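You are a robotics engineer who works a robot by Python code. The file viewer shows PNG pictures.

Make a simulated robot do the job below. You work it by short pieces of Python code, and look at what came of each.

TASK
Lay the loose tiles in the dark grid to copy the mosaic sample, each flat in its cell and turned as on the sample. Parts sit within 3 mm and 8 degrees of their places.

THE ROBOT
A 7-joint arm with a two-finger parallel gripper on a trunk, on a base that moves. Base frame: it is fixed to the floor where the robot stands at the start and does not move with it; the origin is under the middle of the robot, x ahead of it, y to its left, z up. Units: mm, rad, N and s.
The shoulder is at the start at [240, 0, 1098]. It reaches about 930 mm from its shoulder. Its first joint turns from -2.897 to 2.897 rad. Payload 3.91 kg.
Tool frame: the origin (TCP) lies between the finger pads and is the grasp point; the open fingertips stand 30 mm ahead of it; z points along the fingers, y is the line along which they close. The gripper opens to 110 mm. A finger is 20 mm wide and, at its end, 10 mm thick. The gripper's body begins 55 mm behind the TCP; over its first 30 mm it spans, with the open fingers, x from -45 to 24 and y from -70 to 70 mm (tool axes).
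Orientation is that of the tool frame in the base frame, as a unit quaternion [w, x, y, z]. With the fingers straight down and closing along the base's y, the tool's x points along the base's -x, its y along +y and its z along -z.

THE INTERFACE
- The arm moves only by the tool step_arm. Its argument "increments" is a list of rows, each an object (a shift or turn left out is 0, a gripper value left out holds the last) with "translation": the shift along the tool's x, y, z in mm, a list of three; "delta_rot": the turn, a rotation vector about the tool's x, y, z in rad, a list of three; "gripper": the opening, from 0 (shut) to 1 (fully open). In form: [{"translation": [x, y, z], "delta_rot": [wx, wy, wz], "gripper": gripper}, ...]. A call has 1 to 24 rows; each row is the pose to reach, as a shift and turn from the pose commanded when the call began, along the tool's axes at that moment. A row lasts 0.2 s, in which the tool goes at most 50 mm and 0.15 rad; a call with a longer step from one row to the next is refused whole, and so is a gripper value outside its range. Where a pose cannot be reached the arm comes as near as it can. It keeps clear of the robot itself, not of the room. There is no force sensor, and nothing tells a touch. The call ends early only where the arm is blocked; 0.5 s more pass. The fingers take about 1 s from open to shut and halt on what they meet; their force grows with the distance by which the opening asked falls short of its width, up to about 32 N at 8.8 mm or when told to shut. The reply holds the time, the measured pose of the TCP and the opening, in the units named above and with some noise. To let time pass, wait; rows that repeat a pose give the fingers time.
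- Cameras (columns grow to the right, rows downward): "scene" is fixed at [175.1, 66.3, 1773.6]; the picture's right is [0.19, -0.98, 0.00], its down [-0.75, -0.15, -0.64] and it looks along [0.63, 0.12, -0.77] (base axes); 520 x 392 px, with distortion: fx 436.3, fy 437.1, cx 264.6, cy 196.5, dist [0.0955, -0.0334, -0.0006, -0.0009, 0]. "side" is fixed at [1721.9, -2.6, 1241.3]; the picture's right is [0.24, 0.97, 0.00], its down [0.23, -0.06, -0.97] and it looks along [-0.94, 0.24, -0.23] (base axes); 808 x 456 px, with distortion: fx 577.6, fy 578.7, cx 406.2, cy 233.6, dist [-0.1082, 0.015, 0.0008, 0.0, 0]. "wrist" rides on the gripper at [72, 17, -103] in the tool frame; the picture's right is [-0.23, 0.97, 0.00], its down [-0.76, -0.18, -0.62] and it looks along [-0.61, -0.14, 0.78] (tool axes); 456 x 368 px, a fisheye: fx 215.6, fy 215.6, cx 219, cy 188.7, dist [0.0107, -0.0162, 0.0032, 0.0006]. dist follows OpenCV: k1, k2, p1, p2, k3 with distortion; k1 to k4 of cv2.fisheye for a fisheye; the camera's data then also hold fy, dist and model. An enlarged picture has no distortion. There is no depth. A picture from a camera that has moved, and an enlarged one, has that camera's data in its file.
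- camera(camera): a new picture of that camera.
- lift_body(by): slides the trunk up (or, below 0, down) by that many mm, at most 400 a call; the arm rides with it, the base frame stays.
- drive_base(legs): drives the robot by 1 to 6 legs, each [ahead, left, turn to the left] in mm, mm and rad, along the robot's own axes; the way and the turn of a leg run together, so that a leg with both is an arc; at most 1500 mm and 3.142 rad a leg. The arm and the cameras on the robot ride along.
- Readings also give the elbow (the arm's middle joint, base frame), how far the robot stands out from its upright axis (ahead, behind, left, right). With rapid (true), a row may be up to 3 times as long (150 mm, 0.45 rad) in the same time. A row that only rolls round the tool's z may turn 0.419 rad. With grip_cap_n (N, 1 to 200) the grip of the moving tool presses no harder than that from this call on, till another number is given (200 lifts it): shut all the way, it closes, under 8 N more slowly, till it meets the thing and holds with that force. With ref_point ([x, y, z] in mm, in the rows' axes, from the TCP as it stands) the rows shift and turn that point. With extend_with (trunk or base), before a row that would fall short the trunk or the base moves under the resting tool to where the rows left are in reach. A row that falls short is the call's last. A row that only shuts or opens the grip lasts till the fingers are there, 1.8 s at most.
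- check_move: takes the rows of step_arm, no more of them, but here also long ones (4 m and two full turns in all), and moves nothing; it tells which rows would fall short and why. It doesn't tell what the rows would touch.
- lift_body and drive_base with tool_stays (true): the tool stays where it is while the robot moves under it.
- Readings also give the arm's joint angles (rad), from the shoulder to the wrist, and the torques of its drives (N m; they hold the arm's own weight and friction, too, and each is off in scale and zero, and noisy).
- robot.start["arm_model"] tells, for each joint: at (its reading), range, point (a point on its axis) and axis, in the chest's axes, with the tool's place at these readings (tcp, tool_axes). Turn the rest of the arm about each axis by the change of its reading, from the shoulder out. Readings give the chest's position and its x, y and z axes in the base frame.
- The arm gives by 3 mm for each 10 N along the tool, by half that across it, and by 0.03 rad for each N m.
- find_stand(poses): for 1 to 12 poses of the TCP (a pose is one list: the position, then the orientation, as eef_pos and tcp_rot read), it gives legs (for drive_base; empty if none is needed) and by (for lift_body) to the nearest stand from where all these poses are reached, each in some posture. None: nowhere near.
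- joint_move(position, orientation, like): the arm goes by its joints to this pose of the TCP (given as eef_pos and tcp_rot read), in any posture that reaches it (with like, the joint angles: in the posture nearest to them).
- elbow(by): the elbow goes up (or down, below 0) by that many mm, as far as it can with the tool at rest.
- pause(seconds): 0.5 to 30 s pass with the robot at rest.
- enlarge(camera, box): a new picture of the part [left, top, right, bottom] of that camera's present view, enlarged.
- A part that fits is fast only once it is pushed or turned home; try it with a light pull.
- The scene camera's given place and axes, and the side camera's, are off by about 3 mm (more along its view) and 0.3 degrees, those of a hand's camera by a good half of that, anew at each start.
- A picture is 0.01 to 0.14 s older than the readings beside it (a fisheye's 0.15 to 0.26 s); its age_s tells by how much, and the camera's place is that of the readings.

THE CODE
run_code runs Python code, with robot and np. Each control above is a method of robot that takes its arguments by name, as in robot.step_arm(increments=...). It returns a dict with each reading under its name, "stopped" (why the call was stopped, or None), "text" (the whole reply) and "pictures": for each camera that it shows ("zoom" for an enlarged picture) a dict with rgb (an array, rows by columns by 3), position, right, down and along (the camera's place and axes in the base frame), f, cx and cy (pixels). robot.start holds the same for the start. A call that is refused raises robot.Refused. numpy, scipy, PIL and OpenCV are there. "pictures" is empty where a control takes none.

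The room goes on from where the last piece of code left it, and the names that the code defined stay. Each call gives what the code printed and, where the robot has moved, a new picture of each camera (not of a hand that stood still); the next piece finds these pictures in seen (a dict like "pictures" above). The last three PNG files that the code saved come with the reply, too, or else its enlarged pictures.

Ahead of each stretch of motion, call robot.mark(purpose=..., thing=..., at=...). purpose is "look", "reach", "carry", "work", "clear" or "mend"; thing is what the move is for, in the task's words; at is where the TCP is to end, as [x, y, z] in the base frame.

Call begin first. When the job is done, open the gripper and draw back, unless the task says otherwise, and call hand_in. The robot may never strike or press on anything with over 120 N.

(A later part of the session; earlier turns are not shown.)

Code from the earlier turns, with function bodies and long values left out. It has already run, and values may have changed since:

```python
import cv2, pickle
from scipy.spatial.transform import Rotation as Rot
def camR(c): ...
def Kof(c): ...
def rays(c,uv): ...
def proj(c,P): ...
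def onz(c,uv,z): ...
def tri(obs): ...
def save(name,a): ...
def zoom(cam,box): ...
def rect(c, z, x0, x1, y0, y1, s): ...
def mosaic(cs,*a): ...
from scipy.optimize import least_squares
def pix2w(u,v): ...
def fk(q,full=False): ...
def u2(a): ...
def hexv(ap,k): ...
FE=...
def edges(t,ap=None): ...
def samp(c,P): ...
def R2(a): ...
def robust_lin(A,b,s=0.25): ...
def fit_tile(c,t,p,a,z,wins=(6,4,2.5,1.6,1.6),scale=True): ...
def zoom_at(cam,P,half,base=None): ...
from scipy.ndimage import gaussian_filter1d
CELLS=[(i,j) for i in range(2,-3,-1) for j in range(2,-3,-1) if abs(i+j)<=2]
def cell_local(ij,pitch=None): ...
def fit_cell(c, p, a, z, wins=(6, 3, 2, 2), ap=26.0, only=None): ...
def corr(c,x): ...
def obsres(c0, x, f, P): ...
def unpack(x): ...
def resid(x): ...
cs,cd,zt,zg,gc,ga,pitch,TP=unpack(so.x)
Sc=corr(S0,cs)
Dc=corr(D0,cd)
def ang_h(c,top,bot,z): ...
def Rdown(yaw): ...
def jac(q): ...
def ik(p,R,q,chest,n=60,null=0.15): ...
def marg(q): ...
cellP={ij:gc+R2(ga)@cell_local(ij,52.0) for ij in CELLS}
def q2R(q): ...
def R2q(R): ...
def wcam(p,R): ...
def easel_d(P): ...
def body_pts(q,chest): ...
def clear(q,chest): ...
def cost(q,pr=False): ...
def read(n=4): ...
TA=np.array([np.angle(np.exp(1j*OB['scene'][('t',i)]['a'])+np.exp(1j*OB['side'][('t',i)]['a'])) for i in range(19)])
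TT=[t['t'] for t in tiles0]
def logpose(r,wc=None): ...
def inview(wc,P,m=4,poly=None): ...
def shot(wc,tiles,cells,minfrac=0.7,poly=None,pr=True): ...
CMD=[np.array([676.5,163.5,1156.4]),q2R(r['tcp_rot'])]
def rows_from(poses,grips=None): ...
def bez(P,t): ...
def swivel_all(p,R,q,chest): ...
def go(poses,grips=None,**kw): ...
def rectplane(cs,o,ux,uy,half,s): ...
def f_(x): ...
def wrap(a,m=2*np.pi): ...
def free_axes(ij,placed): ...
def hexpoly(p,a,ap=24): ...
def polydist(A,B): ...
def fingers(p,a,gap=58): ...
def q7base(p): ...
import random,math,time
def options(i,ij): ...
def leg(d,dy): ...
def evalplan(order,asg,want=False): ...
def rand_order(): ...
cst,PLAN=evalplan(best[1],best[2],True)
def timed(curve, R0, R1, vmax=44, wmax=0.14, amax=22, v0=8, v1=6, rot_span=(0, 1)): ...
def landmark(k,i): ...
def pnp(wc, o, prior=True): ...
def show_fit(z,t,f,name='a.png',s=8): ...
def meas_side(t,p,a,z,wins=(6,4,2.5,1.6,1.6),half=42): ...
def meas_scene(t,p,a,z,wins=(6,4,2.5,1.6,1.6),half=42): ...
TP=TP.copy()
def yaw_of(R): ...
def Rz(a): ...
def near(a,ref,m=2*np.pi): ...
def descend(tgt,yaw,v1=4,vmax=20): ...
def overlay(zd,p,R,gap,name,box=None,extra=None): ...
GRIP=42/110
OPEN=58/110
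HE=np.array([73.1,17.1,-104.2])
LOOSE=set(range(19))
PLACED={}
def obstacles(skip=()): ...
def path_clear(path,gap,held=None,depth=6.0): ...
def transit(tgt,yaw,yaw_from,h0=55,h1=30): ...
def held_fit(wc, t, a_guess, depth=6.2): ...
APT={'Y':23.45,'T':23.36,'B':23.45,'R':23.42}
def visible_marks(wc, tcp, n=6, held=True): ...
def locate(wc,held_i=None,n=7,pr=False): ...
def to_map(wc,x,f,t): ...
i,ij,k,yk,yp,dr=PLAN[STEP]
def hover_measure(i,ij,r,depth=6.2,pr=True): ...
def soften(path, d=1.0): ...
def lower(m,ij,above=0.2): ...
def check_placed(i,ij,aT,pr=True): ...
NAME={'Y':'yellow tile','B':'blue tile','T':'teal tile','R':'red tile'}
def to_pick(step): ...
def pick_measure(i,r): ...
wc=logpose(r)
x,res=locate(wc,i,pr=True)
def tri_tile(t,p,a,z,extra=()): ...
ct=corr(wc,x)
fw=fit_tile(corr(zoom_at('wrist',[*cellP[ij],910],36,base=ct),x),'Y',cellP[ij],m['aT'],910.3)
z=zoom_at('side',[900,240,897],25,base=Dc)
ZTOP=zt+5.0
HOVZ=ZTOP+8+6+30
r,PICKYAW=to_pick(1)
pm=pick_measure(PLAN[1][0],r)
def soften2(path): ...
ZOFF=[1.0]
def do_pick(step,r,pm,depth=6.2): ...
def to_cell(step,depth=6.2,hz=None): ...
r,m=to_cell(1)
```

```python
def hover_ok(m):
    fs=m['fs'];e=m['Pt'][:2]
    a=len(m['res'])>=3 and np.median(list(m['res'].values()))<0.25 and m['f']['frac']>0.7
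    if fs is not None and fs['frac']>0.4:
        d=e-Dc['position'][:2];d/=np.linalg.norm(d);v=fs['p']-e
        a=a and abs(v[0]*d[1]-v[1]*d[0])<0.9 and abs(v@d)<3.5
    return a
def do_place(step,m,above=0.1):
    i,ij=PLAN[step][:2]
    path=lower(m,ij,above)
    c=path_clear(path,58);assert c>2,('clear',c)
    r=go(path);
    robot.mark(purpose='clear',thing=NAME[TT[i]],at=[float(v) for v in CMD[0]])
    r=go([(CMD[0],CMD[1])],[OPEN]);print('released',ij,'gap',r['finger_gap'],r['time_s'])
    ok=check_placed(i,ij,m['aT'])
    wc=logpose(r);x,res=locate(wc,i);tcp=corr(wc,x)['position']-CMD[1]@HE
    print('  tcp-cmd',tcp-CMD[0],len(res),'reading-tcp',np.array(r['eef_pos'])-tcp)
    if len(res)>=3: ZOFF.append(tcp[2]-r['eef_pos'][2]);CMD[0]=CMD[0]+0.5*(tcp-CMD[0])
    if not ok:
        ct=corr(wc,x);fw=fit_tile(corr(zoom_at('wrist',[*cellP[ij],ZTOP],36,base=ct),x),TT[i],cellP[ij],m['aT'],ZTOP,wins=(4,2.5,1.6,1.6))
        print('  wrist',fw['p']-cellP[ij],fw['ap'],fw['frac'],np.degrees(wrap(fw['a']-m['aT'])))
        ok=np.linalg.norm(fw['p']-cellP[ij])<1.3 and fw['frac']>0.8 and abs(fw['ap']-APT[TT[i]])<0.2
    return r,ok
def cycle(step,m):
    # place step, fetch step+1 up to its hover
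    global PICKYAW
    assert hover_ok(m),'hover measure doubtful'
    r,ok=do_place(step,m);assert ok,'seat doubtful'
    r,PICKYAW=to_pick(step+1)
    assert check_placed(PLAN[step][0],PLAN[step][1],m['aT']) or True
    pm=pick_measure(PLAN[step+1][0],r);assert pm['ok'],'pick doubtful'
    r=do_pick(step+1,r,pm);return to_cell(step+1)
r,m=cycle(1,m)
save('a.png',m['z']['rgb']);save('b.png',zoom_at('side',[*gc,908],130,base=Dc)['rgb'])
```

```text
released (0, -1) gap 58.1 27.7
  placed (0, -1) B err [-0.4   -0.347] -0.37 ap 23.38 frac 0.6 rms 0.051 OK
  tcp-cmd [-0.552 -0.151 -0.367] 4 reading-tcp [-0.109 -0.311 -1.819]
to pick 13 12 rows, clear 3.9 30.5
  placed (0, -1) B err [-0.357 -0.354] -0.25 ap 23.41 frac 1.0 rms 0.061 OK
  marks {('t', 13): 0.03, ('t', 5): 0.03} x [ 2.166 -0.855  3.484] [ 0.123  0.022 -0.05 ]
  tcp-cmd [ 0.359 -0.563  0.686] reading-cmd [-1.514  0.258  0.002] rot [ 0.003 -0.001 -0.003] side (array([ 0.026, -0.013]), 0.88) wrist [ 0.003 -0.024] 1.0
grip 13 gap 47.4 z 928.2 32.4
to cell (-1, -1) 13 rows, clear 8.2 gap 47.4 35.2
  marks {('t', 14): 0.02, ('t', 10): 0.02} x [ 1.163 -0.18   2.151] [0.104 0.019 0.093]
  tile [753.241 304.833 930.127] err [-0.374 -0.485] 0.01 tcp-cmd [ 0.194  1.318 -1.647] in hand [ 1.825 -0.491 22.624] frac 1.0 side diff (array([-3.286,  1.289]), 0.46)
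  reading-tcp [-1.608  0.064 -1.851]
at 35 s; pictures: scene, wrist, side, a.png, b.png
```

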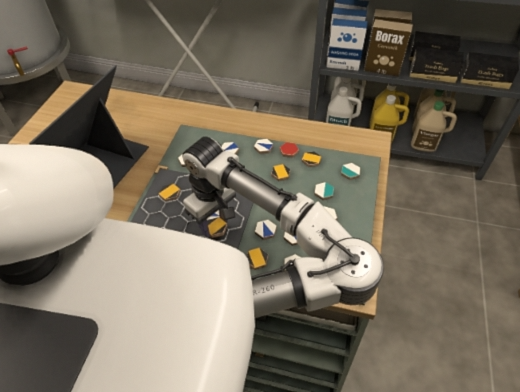

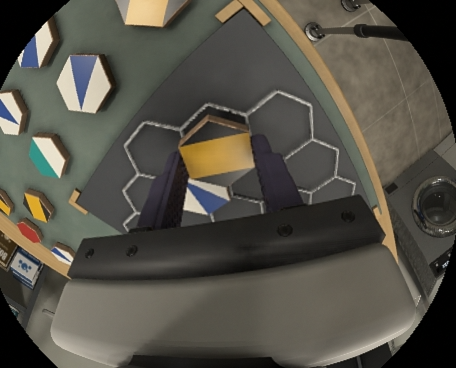

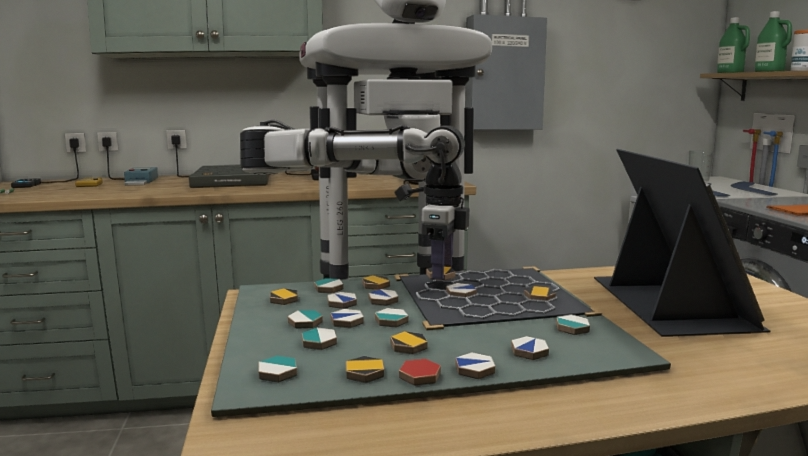

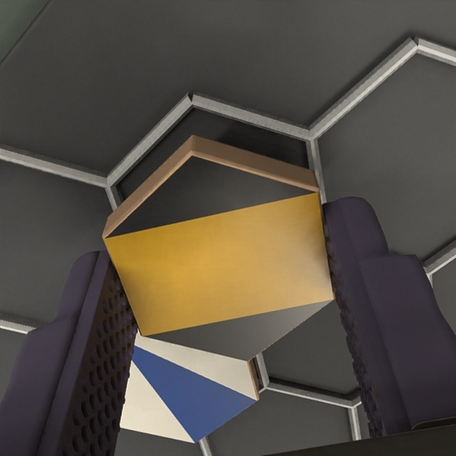

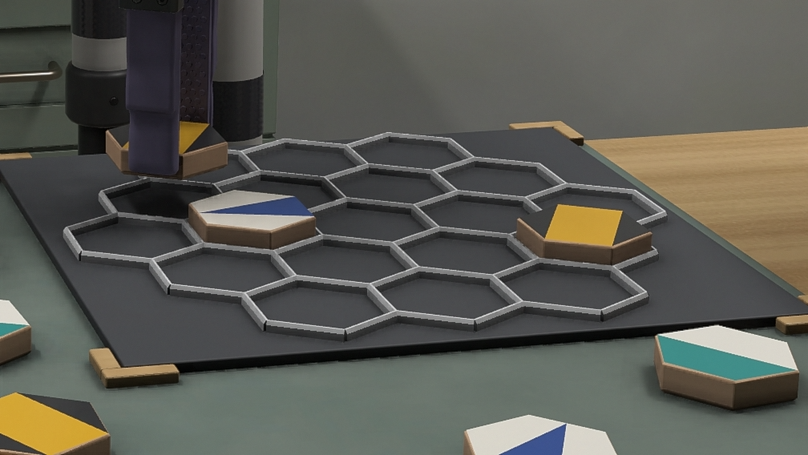

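```python
OCC_H=np.array([(128,228),(146,178),(163,150),(176,146),(176,132),(208,108),(254,120),(256,130),(272,132),(276,148),(292,152),(310,200),(262,222),(250,214),(250,186),(226,196),(192,184),(188,232)],np.float32)
OCC_O=[np.array([(120,230),(140,180),(158,148),(178,148),(186,180),(174,232)],np.float32),np.array([(256,128),(280,128),(286,146),(300,148),(326,202),(276,216)],np.float32)]
def mkmask(held):
    M=np.zeros((368,456),np.uint8);cv2.fillPoly(M,[np.array([(14,70),(90,4),(350,4),(440,90),(450,200),(385,186),(300,196),(160,218),(60,228),(4,190)],np.int32)],1)
    for P in([OCC_H] if held else [])+OCC_O: cv2.fillPoly(M,[P.astype(np.int32)],0)
    return cv2.erode(M,np.ones((5,5),np.uint8))
MASK={True:mkmask(True),False:mkmask(False)}
BOXES=[[15,5,140,130],[110,0,230,120],[210,0,330,120],[305,10,435,140],[15,100,160,235],[270,95,430,215],[150,85,290,225]]
def edge_samples(skip):
    S=[];done=set()
    for ij in CELLS:
        for k in range(6):
            e0,e1=[cellP[ij]+R2(ga+np.pi/2)@hexv(26,kk) for kk in(k-1,k)];key=tuple(np.round((e0+e1)/2/3).astype(int))
            if any(np.linalg.norm((e0+e1)/2-d)<2 for d in map(np.array,done)): continue
            done.add(tuple((e0+e1)/2));d=(e1-e0)/np.linalg.norm(e1-e0)
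            for t in(7,12,18,23): S.append((np.r_[e0+t*d,zg],np.array([d[1],-d[0]]),'c',('c',)+ij))
    T=[(TT[j],TP[j],TA[j],zt,('t',j)) for j in LOOSE if j!=skip]+[(TT[v['i']],v['p'],v['a'],ZTOP,('p',)+ij) for ij,v in PLACED.items() if v['ok']]
    for t,p,a,z,key in T:
        for e0,e1,f in edges(t,APT[t]):
            L=np.linalg.norm(e1-e0);d=(e1-e0)/L;ts=np.arange(5,L-4,5.5)
            if f=='b' and L>35: ts=ts[ts>10] if abs(e0[1])<1e-6 else ts[ts<L-10]
            for s in ts: S.append((np.r_[p+R2(a)@(e0+s*d),z],R2(a)@np.array([d[1],-d[0]]),f,key))
    return S
def locate(wc,held_i=None,n=None,pr=False):
    Z=[zoom('wrist',b) for b in BOXES];x=np.array([1.0,-0.5,3.2,0.002,0.001,0.0015]);x0=x.copy();c=corr(wc,x)
    S=edge_samples(held_i);P=np.array([s[0] for s in S]);N=np.array([s[1] for s in S]);F=np.array([s[2] for s in S])
    uv=np.round(proj(c,P)).astype(int);ok=(uv[:,0]>=0)&(uv[:,0]<456)&(uv[:,1]>=0)&(uv[:,1]<368)
    ok[ok]=MASK[held_i is not None][uv[ok,1],uv[ok,0]]>0;dist=np.linalg.norm(P-c['position'],axis=1);ok&=dist<290
    for v in PLACED.values():
        for zz in(ZTOP,ZTOP-4):
            Q=P+(c['position']-P)*((zz-P[:,2])/(c['position'][2]-P[:,2]))[:,None];l=(Q[:,:2]-v['p'])@np.stack([u2(v['a']+k*np.pi/3) for k in range(6)],1)
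            ok&=~((l.max(1)<27.5)&(F=='c'))
    idx=np.where(ok)[0];P,N,F,dist=P[idx],N[idx],F[idx],dist[idx];keys=[S[j][3] for j in idx]
    for W in(4.5,2.2,1.4):
        s=np.arange(-W,W+1e-6,0.1);G=P[:,None,:]+s[None,:,None]*np.c_[N,np.zeros(len(N))][:,None,:]
        ZC=[corr(z,x) for z in Z];sc=[]
        for z in ZC:
            u=proj(z,P);h,w=z['rgb'].shape[:2];sc.append(np.minimum(np.minimum(u[:,0],w-u[:,0]),np.minimum(u[:,1],h-u[:,1])))
        bi=np.argmax(sc,0);off=np.full(len(P),np.nan)
        for zi,z in enumerate(ZC):
            js=np.where(bi==zi)[0]
            if not len(js): continue
            v,okk=samp(z,G[js])
            for j,vv,o_ in zip(js,v,okk):
                if not o_.all(): continue
                if F[j]=='c':
                    g=gaussian_filter1d(vv.min(-1),2.5,mode='nearest');k=g.argmax()
                    if k<3 or k>len(s)-4 or g[k]-g.min()<25: continue
                    lo,hi=max(k-8,0),min(k+8,len(s)-1);gg=np.clip(g[lo:hi+1]-(g[k]-0.15*(g[k]-g.min())),0,None)
                else:
                    ff=vv@FE[F[j]];g=-gaussian_filter1d(ff,3,order=1,mode='nearest');k=g.argmax()
                    if k<2 or k>len(s)-3: continue
                    lo,hi=max(k-8,0),min(k+8,len(s)-1)
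                    if ff[lo]-ff[hi]<15: continue
                    gg=np.clip(g[lo:hi+1]-0.5*g[k],0,None)
                off[j]=(gg*s[lo:hi+1]).sum()/gg.sum()
        gd=~np.isnan(off);Q=P[gd]+off[gd,None]*np.c_[N[gd],np.zeros(gd.sum())]
        D=Rot.from_rotvec(x[3:]).inv().apply(Q-(wc['position']+x[:3]));sd=np.where(F[gd]=='c',0.3,0.2)*(dist[gd]/150)**1.5*(1 if W<3 else 2)
        def er(x):
            d=Rot.from_rotvec(x[3:]).apply(D);o_=wc['position']+x[:3];Qn=o_+d*((P[gd,2]-o_[2])/d[:,2])[:,None]
            return ((Qn-P[gd])[:,:2]*N[gd]).sum(1)
        so=least_squares(lambda x:np.r_[er(x)/sd,(x[:3]-x0[:3])/2.5,(x[3:]-x0[3:])/0.003],x,x_scale=[1,1,1,.01,.01,.01],loss='soft_l1');x=so.x
    e=er(x);res={}
    for kk,ee in zip([k_ for k_,g_ in zip(keys,gd) if g_],e): res.setdefault(kk,[]).append(abs(ee))
    res={k_:float(np.median(v)) for k_,v in res.items() if len(v)>=4}
    if pr: print('  marks',len(res),'pts',gd.sum(),'of',len(P),'med',np.median(abs(e)).round(2),'worst',max(res.items(),key=lambda s:s[1]),'x',x[:3],np.degrees(x[3:]),'sdz',np.sqrt(np.linalg.inv(so.jac.T@so.jac)[2,2]).round(2))
    return x,res
t0=time.time();m=hover_measure(PLAN[2][0],PLAN[2][1],r);print(time.time()-t0,hover_ok(m),m['f'])
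print(tri_tile('Y',m['Pt'][:2],m['at'],m['Pt'][2]))
save('a.png',zoom_at('side',[*m['Pt'][:2],920],45,base=Dc)['rgb'])
```

```text
marks 11 pts 152 of 154 med 0.08 worst (('t', 17), 0.22384926926915616) x [ 1.03  -0.179  3.307] [0.177 0.186 0.127] sdz 0.13
  tile [752.702 305.025 931.198] err [-0.913 -0.294] 0.05 tcp-cmd [ 0.06   1.319 -0.491] in hand [ 1.883 -0.048 22.709] frac 1.0 side diff (array([0.603, 0.039]), 0.45)
9.886191368103027 True {'p': array([752.754, 305.221]), 'a': np.float64(-0.569498195698218), 'ap': np.float64(23.69531627760832), 'z': np.float64(926.5801214606913), 'rms': 0.023993322812079602, 'frac': 1.0}
(array([752.54, 305.3 , 930.95]), [(0.45, np.float64(-0.07), np.float64(23.42)), (0.8, np.float64(-0.06), np.float64(23.44))])
at 35 s; pictures: a.png
```

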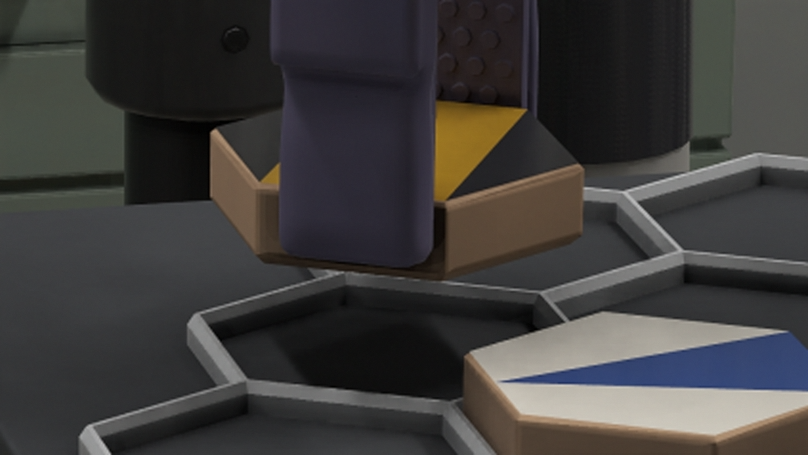

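```python
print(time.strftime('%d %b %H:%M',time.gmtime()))
def do_pick(step,r,pm,depth=5.9):
    i=PLAN[step][0]
    zs=[r['eef_pos'][2]+np.mean(ZOFF),CMD[0][2],pm['tcp'][2]-1.2]
    CMD[0]=np.r_[pm['tcp'][:2],np.mean(zs)]
    tgt=np.r_[TP[i],zt+30-depth];path=descend(tgt,PICKYAW,v1=4,vmax=14)
    c=path_clear(path,58);assert c>1.5,('clear',c)
    r=go(path+[path[-1]],[None]*len(path)+[GRIP]);print('grip',i,'gap',r['finger_gap'],'z',r['eef_pos'][2],np.round(zs,1),r['time_s'])
    assert 45.5<r['finger_gap']<48.6
    LOOSE.discard(i);return r
r,m=cycle(2,m)
save('a.png',m['z']['rgb']);save('b.png',zoom_at('side',[*gc,908],130,base=Dc)['rgb'])
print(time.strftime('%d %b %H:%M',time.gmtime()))
```

```text
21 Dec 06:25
released (-1, -1) gap 58.1 36.9
  placed (-1, -1) Y err [-0.439  1.208] -0.11 ap 22.63 frac 0.43 rms 0.005 CHECK
  tcp-cmd [ 0.497 -0.55  -2.066] 8 reading-tcp [-1.185  0.819 -1.741]
  wrist [ 0.044 -0.017] 23.444502529894635 1.0 -0.06407228038183947
to pick 10 8 rows, clear 3.1 38.9
  placed (-1, -1) Y err [0.016 0.368] -0.12 ap 23.43 frac 1.0 rms 0.007 OK
  marks 15 pts 274 of 276 med 0.09 worst (('c', -2, 0), 0.6288954159360801) x [ 1.429 -0.298  2.782] [0.118 0.271 0.122] sdz 0.06
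  tcp-cmd [-2.077 -0.442  2.184] reading-cmd [-2.569 -1.563 -0.198] rot [-0.002  0.005 -0.004] side (array([ 0.055, -0.092]), 0.88) wrist [0.005 0.031] 1.0
grip 10 gap 47.2 z 926.8 [952.7 951.4 952.4] 40.7
to cell (0, -2) 11 rows, clear 8.2 gap 47.2 43.2
  marks 9 pts 118 of 118 med 0.1 worst (('c', 0, -2), 0.5313388482117826) x [ 2.051 -0.456  4.075] [-0.178  0.222 -0.014] sdz 0.17
  tile [800.554 276.649 931.535] err [ 3.108 -0.691] 0.05 tcp-cmd [3.084 0.457 0.177] in hand [ 1.03   0.508 23.039] frac 0.95 side diff (array([ 2.547, -0.323]), 0.66)
  reading-tcp [-2.33  -0.597 -1.775]
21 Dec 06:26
at 43 s; pictures: scene, wrist, side, a.png, b.png
```

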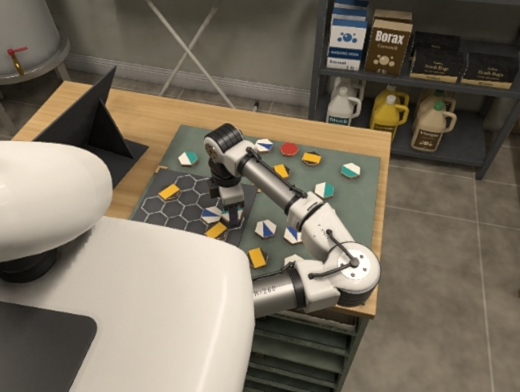

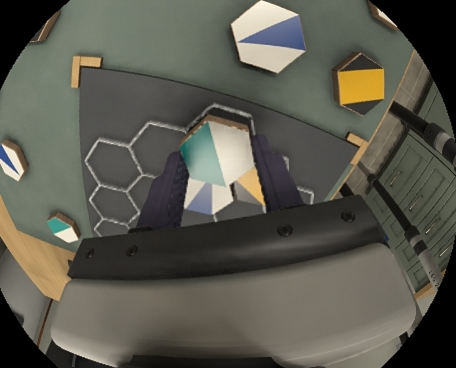

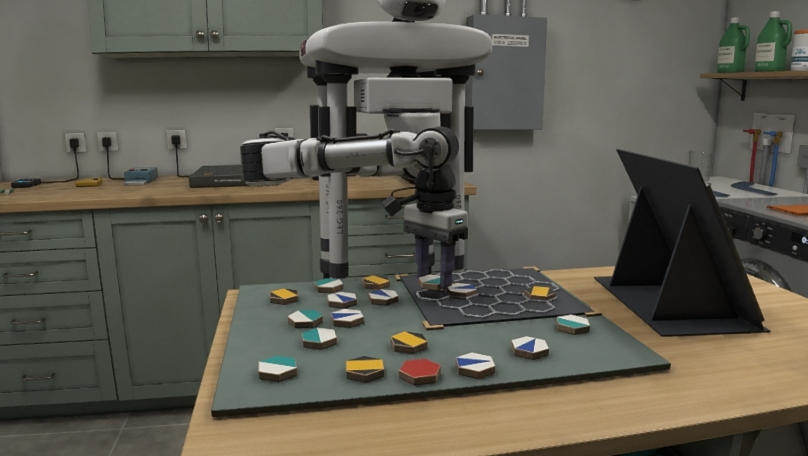

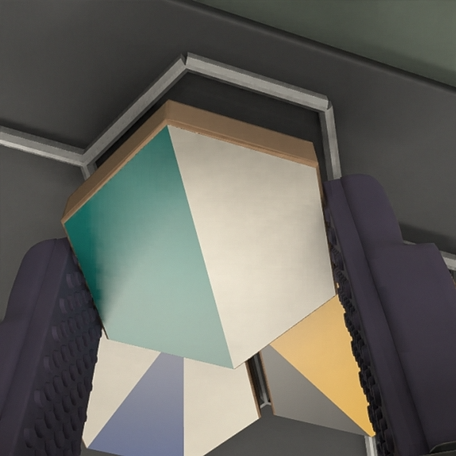

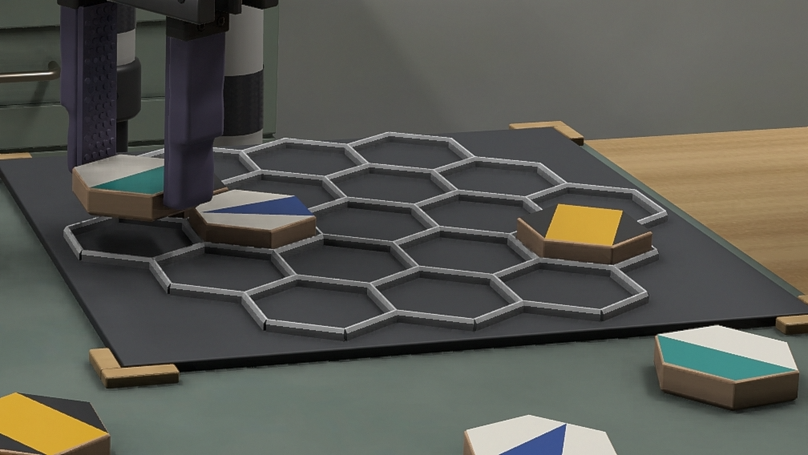

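```python
def fuse_z(m):
    fs=m['fs']
    if m.get('fused'): return
    dz=-0.5
    if fs is not None and fs['frac']>0.4 and abs(fs['ap']-23.4)<0.25:
        d=Dc['position'][:2]-m['Pt'][:2];L=np.linalg.norm(d);dz=-((fs['p']-m['Pt'][:2])@d/L)*(Dc['position'][2]-m['Pt'][2])/L
    m['Pt']=m['Pt']+[0,0,dz];m['tcp']=m['tcp']+[0,0,dz];m['fused']=True;m['dz']=dz
def hover_ok(m):
    fs=m['fs'];e=m['Pt'][:2]
    a=len(m['res'])>=3 and np.median(list(m['res'].values()))<0.25 and m['f']['frac']>0.7
    if fs is not None and fs['frac']>0.4 and abs(fs['ap']-23.4)<0.25:
        d=e-Dc['position'][:2];d/=np.linalg.norm(d);v=fs['p']-e
        a=a and abs(v[0]*d[1]-v[1]*d[0])<0.9 and abs(v@d)<4.5
    return a
def cycle(step,m):
    global PICKYAW
    assert hover_ok(m),'hover measure doubtful'
    fuse_z(m);r,ok=do_place(step,m,above=0.6);assert ok,'seat doubtful'
    r,PICKYAW=to_pick(step+1)
    check_placed(PLAN[step][0],PLAN[step][1],m['aT'])
    pm=pick_measure(PLAN[step+1][0],r);globals()['pm']=pm;globals()['r']=r;assert pm['ok'],'pick doubtful'
    r=do_pick(step+1,r,pm);return to_cell(step+1)
for STEP in(3,4):
    r,m=cycle(STEP,m)
save('a.png',m['z']['rgb']);save('b.png',zoom_at('side',[*gc,908],130,base=Dc)['rgb'])
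```

```text
released (0, -2) gap 58.8 45.0
  placed (0, -2) T err [-1.003  0.876] -0.03 ap 23.41 frac 0.78 rms 0.058 OK
  tcp-cmd [-1.254  0.504  0.237] 6 reading-tcp [-1.968  0.508 -0.974]
to pick 15 8 rows, clear 4.7 46.9
  placed (0, -2) T err [-0.999  0.868] -0.03 ap 23.4 frac 1.0 rms 0.051 OK
  marks 8 pts 208 of 208 med 0.09 worst (('t', 9), 0.13236277376711006) x [ 2.918 -0.599  3.915] [-0.185  0.256  0.126] sdz 0.09
  tcp-cmd [-2.927  0.477  0.817] reading-cmd [-4.05   0.594 -2.098] rot [-0.007  0.004 -0.006] side (array([0.047, 0.051]), 0.95) wrist [-0.088  0.111] 1.0
grip 15 gap 47.3 z 928.9 [950.7 951.4 951. ] 48.8
to cell (-1, 0) 11 rows, clear 8.2 gap 47.3 51.3
  marks 13 pts 208 of 209 med 0.11 worst (('c', 1, 1), 0.9380273723710948) x [ 3.249 -0.754  3.619] [-0.313  0.119  0.072] sdz 0.15
  tile [759.312 356.304 930.511] err [ 3.383 -0.963] 0.01 tcp-cmd [ 3.098 -0.268  0.121] in hand [ 0.748  0.068 24.008] frac 0.97 side diff (array([ 0.557, -0.025]), 0.73)
  reading-tcp [-3.328 -0.099 -1.819]
released (-1, 0) gap 58.2 53.2
  placed (-1, 0) B err [-0.669 -0.113] -0.28 ap 23.41 frac 0.79 rms 0.072 OK
  tcp-cmd [-0.375 -0.28   0.3  ] 13 reading-tcp [-1.17  -1.082 -2.707]
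to pick 12 11 rows, clear 4.6 55.8
  placed (-1, 0) B err [-0.657 -0.137] -0.22 ap 23.41 frac 1.0 rms 0.067 OK
  marks 5 pts 110 of 110 med 0.07 worst (('t', 12), 0.11236350918217397) x [3.272 0.369 3.891] [-0.088  0.109  0.141] sdz 0.18
  tcp-cmd [-0.985  0.266 -0.607] reading-cmd [-2.468 -1.25  -2.998] rot [-0.006  0.003 -0.005] side (array([0.001, 0.059]), 1.0) wrist [-0.016  0.022] 1.0
grip 12 gap 47.0 z 930.0 [950.  951.4 949.6] 57.8
to cell (2, -2) 11 rows, clear 6.0 gap 47.0 60.3
  marks 13 pts 194 of 195 med 0.12 worst (('c', 2, -2), 0.6401970961563632) x [ 3.276 -0.752  2.908] [-0.307  0.255  0.088] sdz 0.08
  tile [890.956 324.083 932.503] err [ 1.218 -1.197] -0.47 tcp-cmd [ 1.417 -0.978  3.109] in hand [ 0.102  0.278 25.004] frac 0.97 side diff (array([ 2.121, -0.401]), 0.73)
  reading-tcp [-1.755  0.399 -1.808]
at 60 s; pictures: scene, wrist, side, a.png, b.png
```

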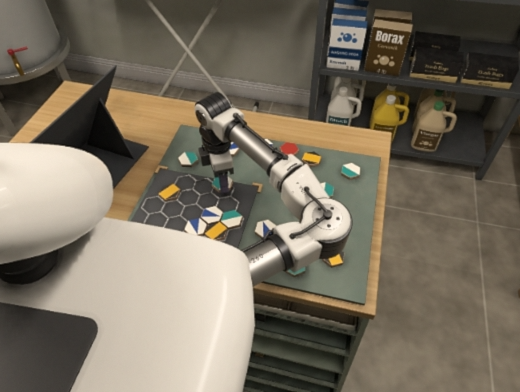

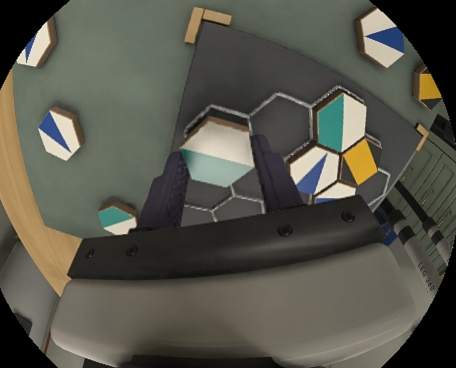

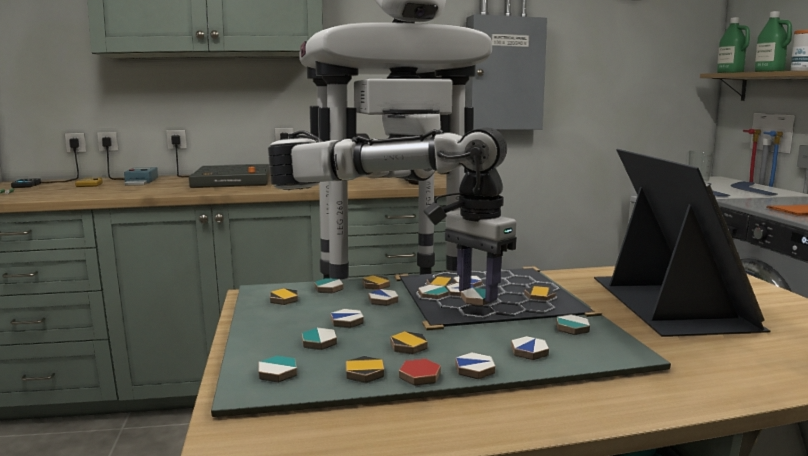

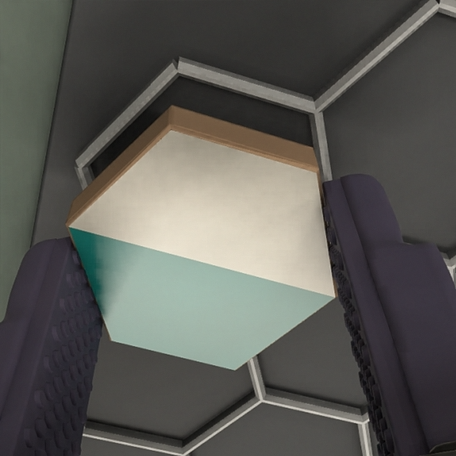

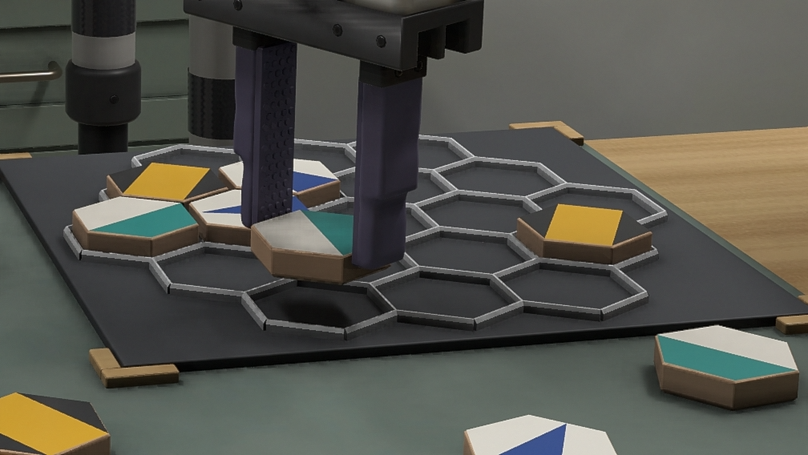

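```python
for STEP in(5,6,7):
    r,m=cycle(STEP,m)
save('a.png',m['z']['rgb']);save('b.png',zoom_at('side',[*gc,908],130,base=Dc)['rgb'])
```

```text
released (2, -2) gap 58.1 62.4
  placed (2, -2) T err [-1.233  0.485] -0.04 ap 23.39 frac 0.81 rms 0.041 OK
  tcp-cmd [-0.527  0.574 -1.372] 9 reading-tcp [-2.41  -1.272  0.27 ]
to pick 5 12 rows, clear 4.0 65.2
  placed (2, -2) T err [-1.223  0.476] -0.0 ap 23.41 frac 1.0 rms 0.039 OK
  marks 1 pts 33 of 33 med 0.1 worst (('t', 5), 0.09700006217993899) x [ 2.407 -1.549  3.763] [0.103 0.074 0.054] sdz 0.46
  tcp-cmd [-1.29   1.108 -0.635] reading-cmd [-2.095 -0.73  -3.098] rot [-0.003  0.003  0.002] side (array([0.041, 0.061]), 0.86) wrist [-0.003  0.024] 0.92
grip 5 gap 47.3 z 929.2 [949.6 951.4 949.6] 67.0
to cell (2, 0) 15 rows, clear 8.2 gap 47.3 70.2
  marks 17 pts 252 of 253 med 0.16 worst (('c', 2, -1), 0.3830117654072216) x [ 1.803 -0.331  3.548] [-0.276  0.119  0.085] sdz 0.08
  tile [893.71  427.542 930.759] err [-0.657 -1.635] 0.29 tcp-cmd [-0.285 -1.455  0.65 ] in hand [-0.012  0.413 24.289] frac 0.91 side diff (array([ 2.954, -1.019]), 0.72)
  reading-tcp [-1.582 -0.621 -0.948]
released (2, 0) gap 58.1 71.9
  placed (2, 0) T err [-0.089  0.409] -0.07 ap 23.38 frac 0.85 rms 0.045 OK
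  tcp-cmd [0.28  0.062 1.058] 16 reading-tcp [-2.118 -1.018 -1.145]
to pick 2 10 rows, clear 4.1 74.4
  placed (2, 0) T err [-0.055  0.385] -0.12 ap 23.41 frac 1.0 rms 0.054 OK
  marks 3 pts 84 of 84 med 0.06 worst (('t', 3), 0.07861092800790745) x [ 2.853 -1.161  3.811] [0.13  0.54  0.047] sdz 0.22
  tcp-cmd [ 1.254 -1.307  0.213] reading-cmd [-1.    -0.524 -0.898] rot [0.003 0.009 0.001] side (array([0.059, 0.01 ]), 0.91) wrist [ 0.016 -0.014] 1.0
grip 2 gap 47.3 z 929.2 [951.8 951.4 950.4] 76.2
to cell (1, 0) 11 rows, clear 8.2 gap 47.3 78.5
  marks 15 pts 207 of 209 med 0.14 worst (('c', 2, -1), 0.33903175673952624) x [ 3.094 -2.269  4.368] [-0.074  0.284  0.161] sdz 0.11
  tile [848.016 405.596 930.583] err [-0.205  0.389] -0.17 tcp-cmd [-0.282  1.241  1.77 ] in hand [ 0.677 -0.523 25.585] frac 1.0 side diff (array([0.084, 0.36 ]), 0.55)
  reading-tcp [-2.539  1.352 -3.368]
released (1, 0) gap 58.1 80.4
  placed (1, 0) B err [-0.937  1.012] -0.23 ap 23.38 frac 0.57 rms 0.038 OK
  tcp-cmd [-0.486  1.402 -1.004] 15 reading-tcp [-0.558 -0.66  -0.779]
to pick 1 9 rows, clear 3.6 82.6
  placed (1, 0) B err [-0.979  0.889] -0.28 ap 23.34 frac 0.64 rms 0.051 OK
  marks 6 pts 136 of 136 med 0.1 worst (('c', 2, -1), 0.5735084464310606) x [1.062 0.423 2.64 ] [0.12  0.272 0.149] sdz 0.07
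  tcp-cmd [-0.56   1.012 -0.358] reading-cmd [-2.153 -0.574 -2.398] rot [0.003 0.01  0.004] side (array([ 0.047, -0.04 ]), 0.8) wrist [0.054 0.08 ] 1.0
grip 1 gap 47.3 z 929.0 [950.2 951.4 949.8] 84.4
to cell (0, 1) 11 rows, clear 8.2 gap 47.3 86.9
  marks 16 pts 239 of 243 med 0.15 worst (('c', -1, -1), 0.37723898874378037) x [1.763 0.12  2.814] [0.203 0.042 0.166] sdz 0.14
  tile [805.94  432.509 930.16 ] err [ 1.55  -0.676] 0.03 tcp-cmd [ 0.74  -1.502  0.316] in hand [-0.773  0.861 24.554] frac 0.89 side diff (array([-0.175,  0.21 ]), 0.82)
  reading-tcp [-1.83   0.617 -2.414]
at 87 s; pictures: scene, wrist, side, a.png, b.png
```

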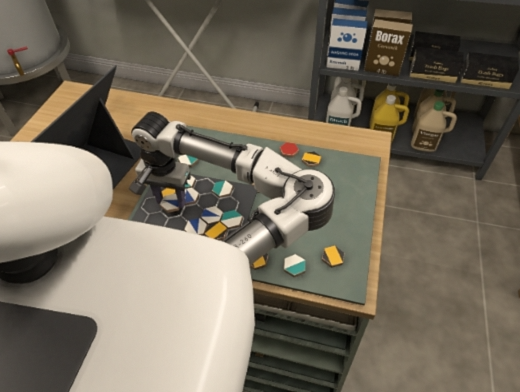

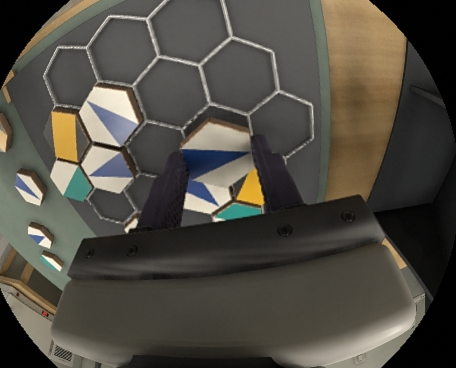

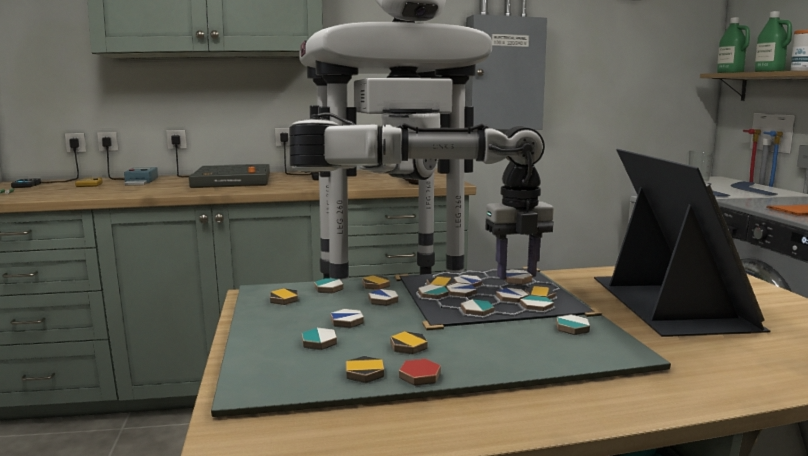

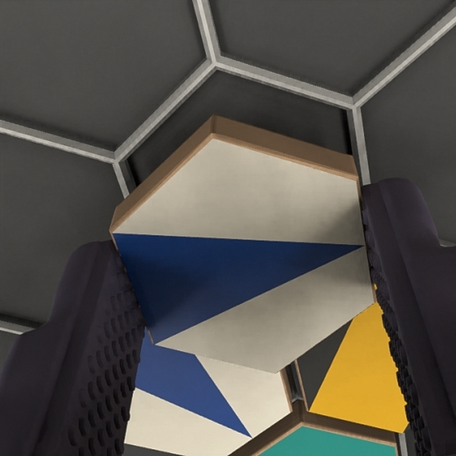

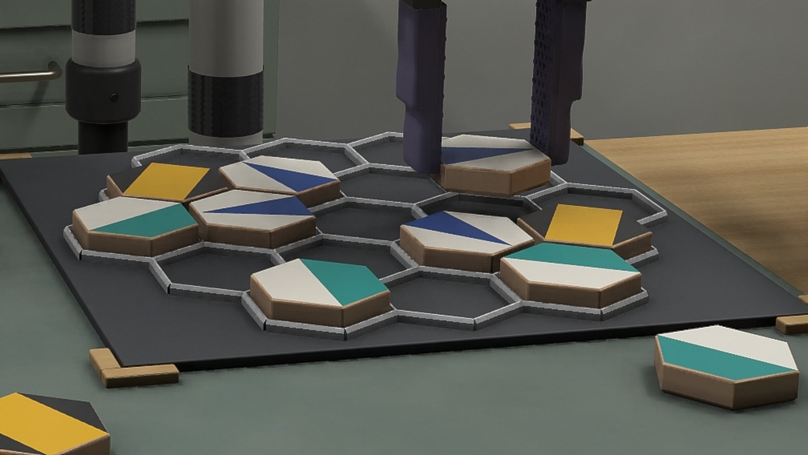

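```python
for STEP in(8,9,10):
    r,m=cycle(STEP,m)
save('a.png',m['z']['rgb']);save('b.png',zoom_at('side',[*gc,908],130,base=Dc)['rgb'])
```

```text
released (0, 1) gap 57.8 88.8
  placed (0, 1) B err [-0.726  0.032] -0.15 ap 23.42 frac 0.93 rms 0.076 OK
  tcp-cmd [-0.77  -0.304  0.299] 14 reading-tcp [-1.609  0.445 -0.552]
to pick 6 8 rows, clear 4.0 90.8
  placed (0, 1) B err [-0.704 -0.015] -0.21 ap 23.43 frac 1.0 rms 0.083 OK
  marks 10 pts 197 of 201 med 0.13 worst (('c', 2, -1), 0.5343201010883446) x [0.574 0.049 3.178] [ 0.052 -0.3    0.252] sdz 0.16
  tcp-cmd [-0.011  1.397  1.78 ] reading-cmd [0.176 0.281 0.302] rot [ 0.002 -0.001  0.002] side (array([-0.077, -0.02 ]), 1.0) wrist [-0.083  0.046] 1.0
grip 6 gap 47.2 z 927.1 [952.9 951.4 952. ] 92.8
to cell (-2, 2) 11 rows, clear 14.5 gap 47.2 95.2
  marks 8 pts 94 of 94 med 0.1 worst (('c', 1, 1), 0.42175853658321794) x [ 3.054 -0.665  2.368] [0.414 0.006 0.226] sdz 0.52
  tile [715.725 437.11  930.748] err [ 1.313 -0.084] 0.26 tcp-cmd [ 1.363 -0.712 -0.83 ] in hand [ 0.58   0.245 22.82 ] frac 1.0 side diff (array([ 1.267, -0.596]), 0.77)
  reading-tcp [-1.075  0.718 -2.068]
released (-2, 2) gap 58.5 96.8
  placed (-2, 2) T err [-0.875  0.217] -0.04 ap 23.38 frac 0.81 rms 0.038 OK
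  tcp-cmd [-1.555  0.398 -0.051] 5 reading-tcp [-2.607 -0.464 -0.168]
to pick 18 12 rows, clear 3.6 99.4
  placed (-2, 2) T err [-0.865  0.241] -0.08 ap 23.39 frac 1.0 rms 0.05 OK
  marks 4 pts 100 of 100 med 0.08 worst (('t', 14), 0.11949428932301479) x [1.342 2.186 4.898] [ 0.245 -0.353  0.013] sdz 0.2
  tcp-cmd [-1.249  1.144  3.1  ] reading-cmd [-2.226 -0.295  0.202] rot [ 0.01  -0.001 -0.007] side (array([ 0.045, -0.078]), 1.0) wrist [-0.033  0.004] 1.0
grip 18 gap 47.4 z 929.2 [952.7 951.4 953.3] 101.2
to cell (0, 2) 14 rows, clear 8.2 gap 47.4 104.1
  marks 5 pts 70 of 73 med 0.16 worst (('c', -2, 1), 0.5636065992293035) x [ 1.026 -0.145  4.866] [ 0.173 -0.045  0.01 ] sdz 0.43
  tile [806.668 482.315 930.386] err [-0.036 -2.818] -0.22 tcp-cmd [ 0.243 -2.432  0.268] in hand [-0.215 -0.426 24.28 ] frac 1.0 side diff (array([3.044, 0.158]), 0.77)
  reading-tcp [-1.447  1.198 -1.566]
Traceback (most recent call last):
  File "code45", line 3, in <module>
    r,m=cycle(STEP,m)
        ~~~~~^^^^^^^^
  File "code43", line 18, in cycle
    assert hover_ok(m),'hover measure doubtful'
           ~~~~~~~~^^^
AssertionError: hover measure doubtful
at 104 s; pictures: scene, wrist, side, 669_zoom.png, 670_zoom.png, 671_zoom.png
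```

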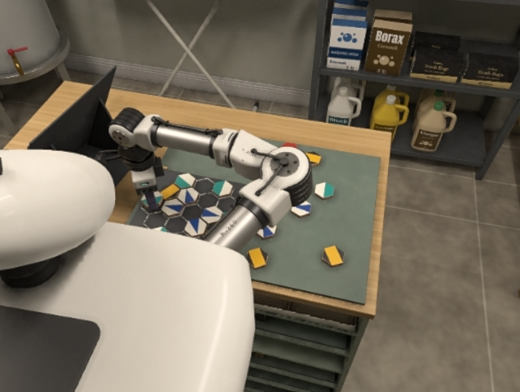

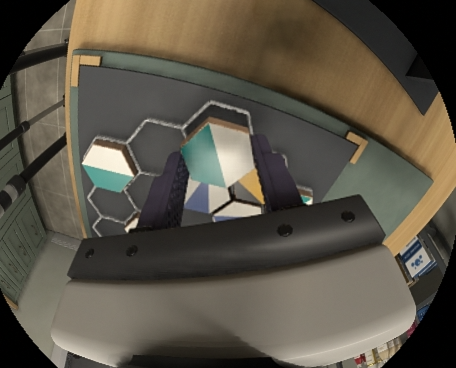

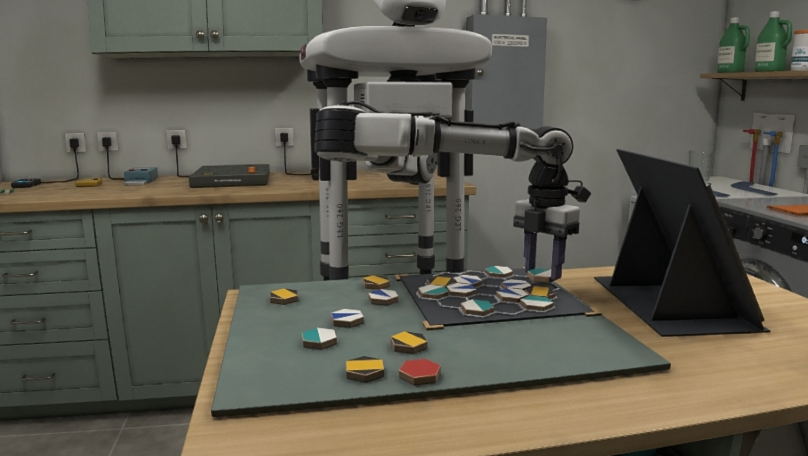

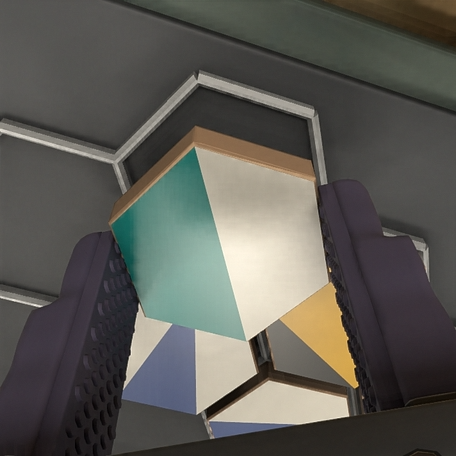

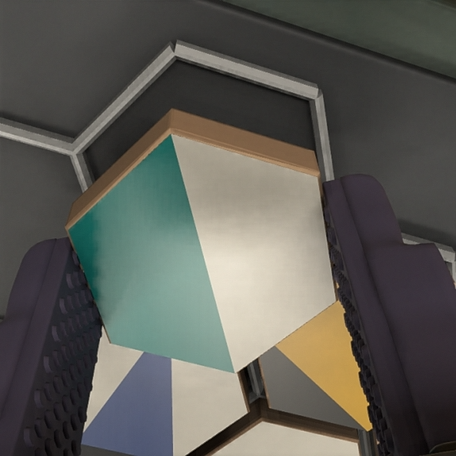

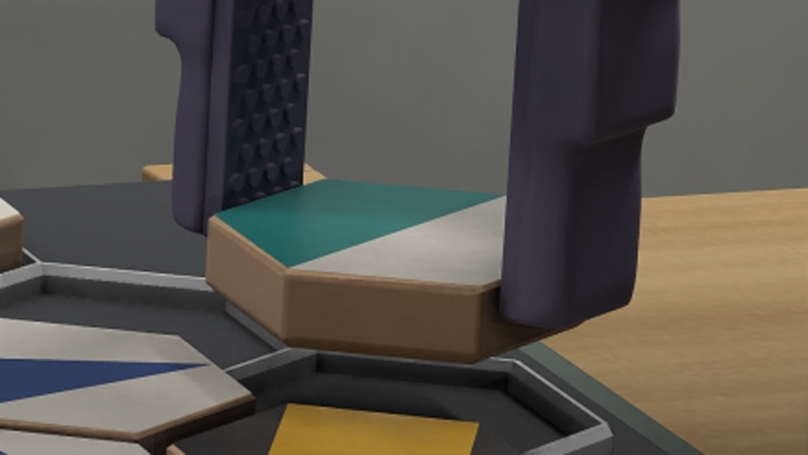

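```python
i,ij=PLAN[10][:2]
tt=tri_tile('T',m['Pt'][:2],m['at'],m['Pt'][2]);print(tt,m['Pt'],cellP[ij],m['res'])
for c_,v in PLACED.items():
    t_=tri_tile(TT[v['i']],v['p'],v['a'],ZTOP)
    print(c_,v['p']-cellP[c_],None if t_ is None else (t_[0]-np.r_[cellP[c_],ZTOP],t_[1]))
save('a.png',zoom_at('scene',m['Pt'],50,base=Sc)['rgb'])
```

```text
(array([807.419, 483.659, 929.587]), [(0.77, np.float64(0.56), np.float64(23.41)), (0.6, np.float64(-0.12), np.float64(23.4))]) [806.668 482.315 930.386] [806.704 485.134] {('c', 0, 2): 0.5082417660093825, ('c', -1, 2): 0.11592778429307099, ('c', -2, 1): 0.5636065992293035, ('p', 0, 1): 0.14873385652041157, ('p', -2, 2): 0.15010651995033886}
(1, 1) [0.615 0.138] (array([ 0.077,  0.44 , -0.05 ]), [(1.0, np.float64(-0.08), np.float64(23.44)), (0.86, np.float64(-0.02), np.float64(23.41))])
(0, -1) [-0.357 -0.354] (array([-0.83 , -0.157, -0.065]), [(1.0, np.float64(-0.03), np.float64(23.42)), (0.99, np.float64(-0.0), np.float64(23.45))])
(-1, -1) [0.016 0.368] None
(0, -2) [-0.999  0.868] None
(-1, 0) [-0.657 -0.137] (array([-0.748, -0.133, -0.036]), [(1.0, np.float64(0.01), np.float64(23.41)), (1.0, np.float64(0.09), np.float64(23.48))])
(2, -2) [-1.223  0.476] (array([-1.316,  0.473, -0.042]), [(1.0, np.float64(0.0), np.float64(23.4)), (1.0, np.float64(0.1), np.float64(23.44))])
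(2, 0) [-0.055  0.385] (array([-0.087,  0.331, -0.029]), [(1.0, np.float64(0.0), np.float64(23.41)), (1.0, np.float64(0.09), np.float64(23.42))])
(1, 0) [-0.979  0.889] (array([-0.954,  0.94 , -0.011]), [(1.0, np.float64(0.12), np.float64(23.4)), (1.0, np.float64(0.24), np.float64(23.46))])
(0, 1) [-0.704 -0.015] (array([-0.929,  0.087, -0.074]), [(0.99, np.float64(0.03), np.float64(23.43)), (1.0, np.float64(0.11), np.float64(23.44))])
(-2, 2) [-0.865  0.241] None
at 104 s; pictures: a.png
```

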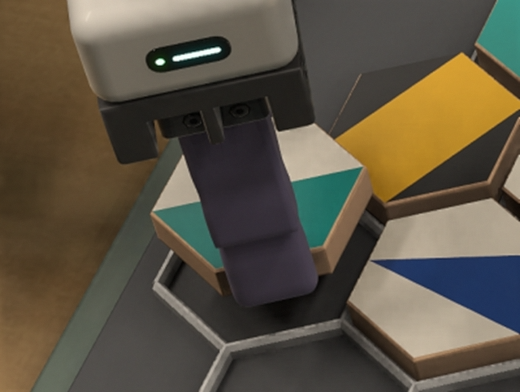

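```python
def cell_check():
    out={}
    for c_ in CELLS:
        if c_ in PLACED: continue
        only=[k for k in range(6) if not any(np.linalg.norm(v['p']-(cellP[c_]+52*u2(ga+np.pi/2+k*np.pi/3)))<10 for v in PLACED.values())]
        if len({k%3 for k in only})<2: continue
        l=[]
        for cam,cx_,B in(('side',cd,Dc),('scene',cs,Sc)):
            f=fit_cell(corr(zoom_at(cam,[*cellP[c_],zg],40,base=B),cx_),cellP[c_],ga+np.pi/2,zg,wins=(2.5,2,2),only=only)
            l.append(None if f is None or f['frac']<0.5 else (f['p']-cellP[c_],round(f['frac'],2)))
        print(c_,only,l)
cell_check();save('dummy.png',np.zeros((8,8,3)))
```

```text
(2, -1) [2, 4, 5] [(array([-0.854,  0.325]), 0.98), (array([-0.638,  0.113]), 1.0)]
(1, -1) [1, 3, 5] [(array([-0.517,  0.241]), 0.81), (array([-0.554,  0.379]), 1.0)]
(1, -2) [0, 3, 4] [(array([-0.689,  0.355]), 0.84), None]
(0, 2) [0, 1, 2, 5] [None, (array([-0.754,  0.168]), 0.54)]
(-1, 2) [0, 1, 3, 5] [(array([-0.454,  0.243]), 0.58), (array([-0.615,  0.236]), 0.81)]
(-1, 1) [0, 2, 4] [(array([-0.446,  0.372]), 0.81), (array([-0.537,  0.242]), 0.92)]
(-2, 1) [1, 2, 3, 5] [(array([-0.525,  0.495]), 0.85), None]
(-2, 0) [0, 1, 2, 3] [(array([-0.542,  0.661]), 0.74), None]
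at 104 s; pictures: dummy.png
```

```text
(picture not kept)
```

```python
gc=gc+np.array([-0.6,0.3]);cellP={c_:gc+R2(ga)@cell_local(c_,52.0) for c_ in CELLS}
def refresh():
    for c_,v in PLACED.items():
        f=meas_side(TT[v['i']],v['p'],v['a'],ZTOP,wins=(2.5,1.6,1.6))
        if f and f['frac']>0.85 and abs(f['ap']-23.4)<0.1:
            d=np.linalg.norm(f['p']-v['p'])
            if d>0.3: print('  moved',c_,f['p']-v['p'])
            if np.linalg.norm(f['p']-cellP[c_])<1.8: v['p']=f['p'];v['a']=f['a'];v['ok']=True
refresh()
def use_fixed(m,t):
    tt=tri_tile(t,m['Pt'][:2],m['at'],m['Pt'][2])
    if tt and all(q[0]>0.5 and abs(q[2]-23.42)<0.12 for q in tt[1]):
        d=tt[0]-m['Pt'];print('  fixed cameras - wrist',d)
        if np.linalg.norm(d)<2.5: m['Pt']=m['Pt']+d;m['tcp']=m['tcp']+d;m['fused']=True;m['fixed']=True
    return m.get('fixed',False)
def cycle(step,m,depth=5.9,hz=None):
    global PICKYAW
    assert m.get('fixed') or use_fixed(m,TT[PLAN[step][0]]) or hover_ok(m),'hover measure doubtful'
    fuse_z(m);r,ok=do_place(step,m,above=0.6);assert ok,'seat doubtful'
    r,PICKYAW=to_pick(step+1)
    check_placed(PLAN[step][0],PLAN[step][1],m['aT']);refresh()
    pm=pick_measure(PLAN[step+1][0],r);globals()['pm']=pm;globals()['r']=r;assert pm['ok'],'pick doubtful'
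    r=do_pick(step+1,r,pm,depth);return to_cell(step+1,depth+0.3,hz)
for STEP in(10,11):
    r,m=cycle(STEP,m)
save('a.png',m['z']['rgb']);save('b.png',zoom_at('side',[*gc,908],130,base=Dc)['rgb'])
```

```text
moved (1, 1) [-0.409  0.235]
  moved (0, -1) [-0.305  0.148]
  fixed cameras - wrist [ 0.752  1.344 -0.797]
released (0, 2) gap 58.3 106.0
  placed (0, 2) T err [-0.057 -0.57 ] -0.02 ap 23.41 frac 0.87 rms 0.054 OK
  tcp-cmd [-0.348 -0.891 -0.153] 4 reading-tcp [-1.235 -1.13  -1.225]
to pick 4 14 rows, clear 4.4 109.0
  placed (0, 2) T err [-0.004 -0.617] -0.11 ap 23.4 frac 1.0 rms 0.057 OK
  marks 5 pts 139 of 139 med 0.07 worst (('t', 9), 0.14553411105322067) x [1.146 1.966 4.389] [0.392 0.081 0.017] sdz 0.13
  tcp-cmd [-1.285  1.083  0.791] reading-cmd [-1.562 -0.8   -3.098] rot [ 0.008 -0.002 -0.001] side (array([0.054, 0.049]), 0.81) wrist [ 0.046 -0.036] 1.0
grip 4 gap 47.2 z 929.8 [949.4 951.4 951. ] 110.9
to cell (2, -1) 12 rows, clear 8.2 gap 47.2 113.8
  marks 17 pts 325 of 328 med 0.11 worst (('c', 0, 0), 0.5410318469984059) x [2.03  1.996 3.365] [ 0.129 -0.056  0.192] sdz 0.12
  tile [892.008 376.912 929.977] err [ 0.555 -0.616] -0.08 tcp-cmd [ 1.199 -1.885  1.467] in hand [ 1.423  0.014 25.888] frac 1.0 side diff (array([-1.203,  0.701]), 0.71)
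  reading-tcp [-0.951 -0.643 -1.165]
  fixed cameras - wrist [-0.139  0.165  0.375]
released (2, -1) gap 58.0 115.6
  placed (2, -1) Y err [-0.199  0.443] 0.23 ap 23.42 frac 0.78 rms 0.021 OK
  tcp-cmd [-0.969  0.986 -1.041] 16 reading-tcp [-0.526 -0.944 -2.645]
to pick 9 11 rows, clear 4.1 118.2
  placed (2, -1) Y err [-0.195  0.412] 0.19 ap 23.41 frac 1.0 rms 0.03 OK
  marks 5 pts 123 of 123 med 0.07 worst (('t', 9), 0.11497374307113897) x [2.154 1.771 2.23 ] [ 0.336 -0.081  0.07 ] sdz 0.08
  tcp-cmd [ 0.141  0.977 -0.069] reading-cmd [-2.008 -0.104 -1.698] rot [ 0.008 -0.004  0.003] side (array([-0.137, -0.023]), 0.9) wrist [ 0.009 -0.064] 1.0
grip 9 gap 47.3 z 927.9 [950.9 951.4 950.1] 120.1
to cell (-2, 0) 13 rows, clear 8.2 gap 47.3 122.9
  marks 11 pts 118 of 120 med 0.12 worst (('p', 0, 2), 0.3132325939844468) x [1.412 0.56  4.13 ] [ 0.227 -0.017  0.052] sdz 0.2
  tile [709.306 331.8   932.273] err [ 0.123 -1.797] 0.2 tcp-cmd [ 0.395 -2.673  1.232] in hand [ 0.311  0.863 23.357] frac 0.98 side diff (array([ 2.525, -0.759]), 0.86)
  reading-tcp [-1.078 -0.024 -2.43 ]
at 123 s; pictures: scene, wrist, side, a.png, b.png
```

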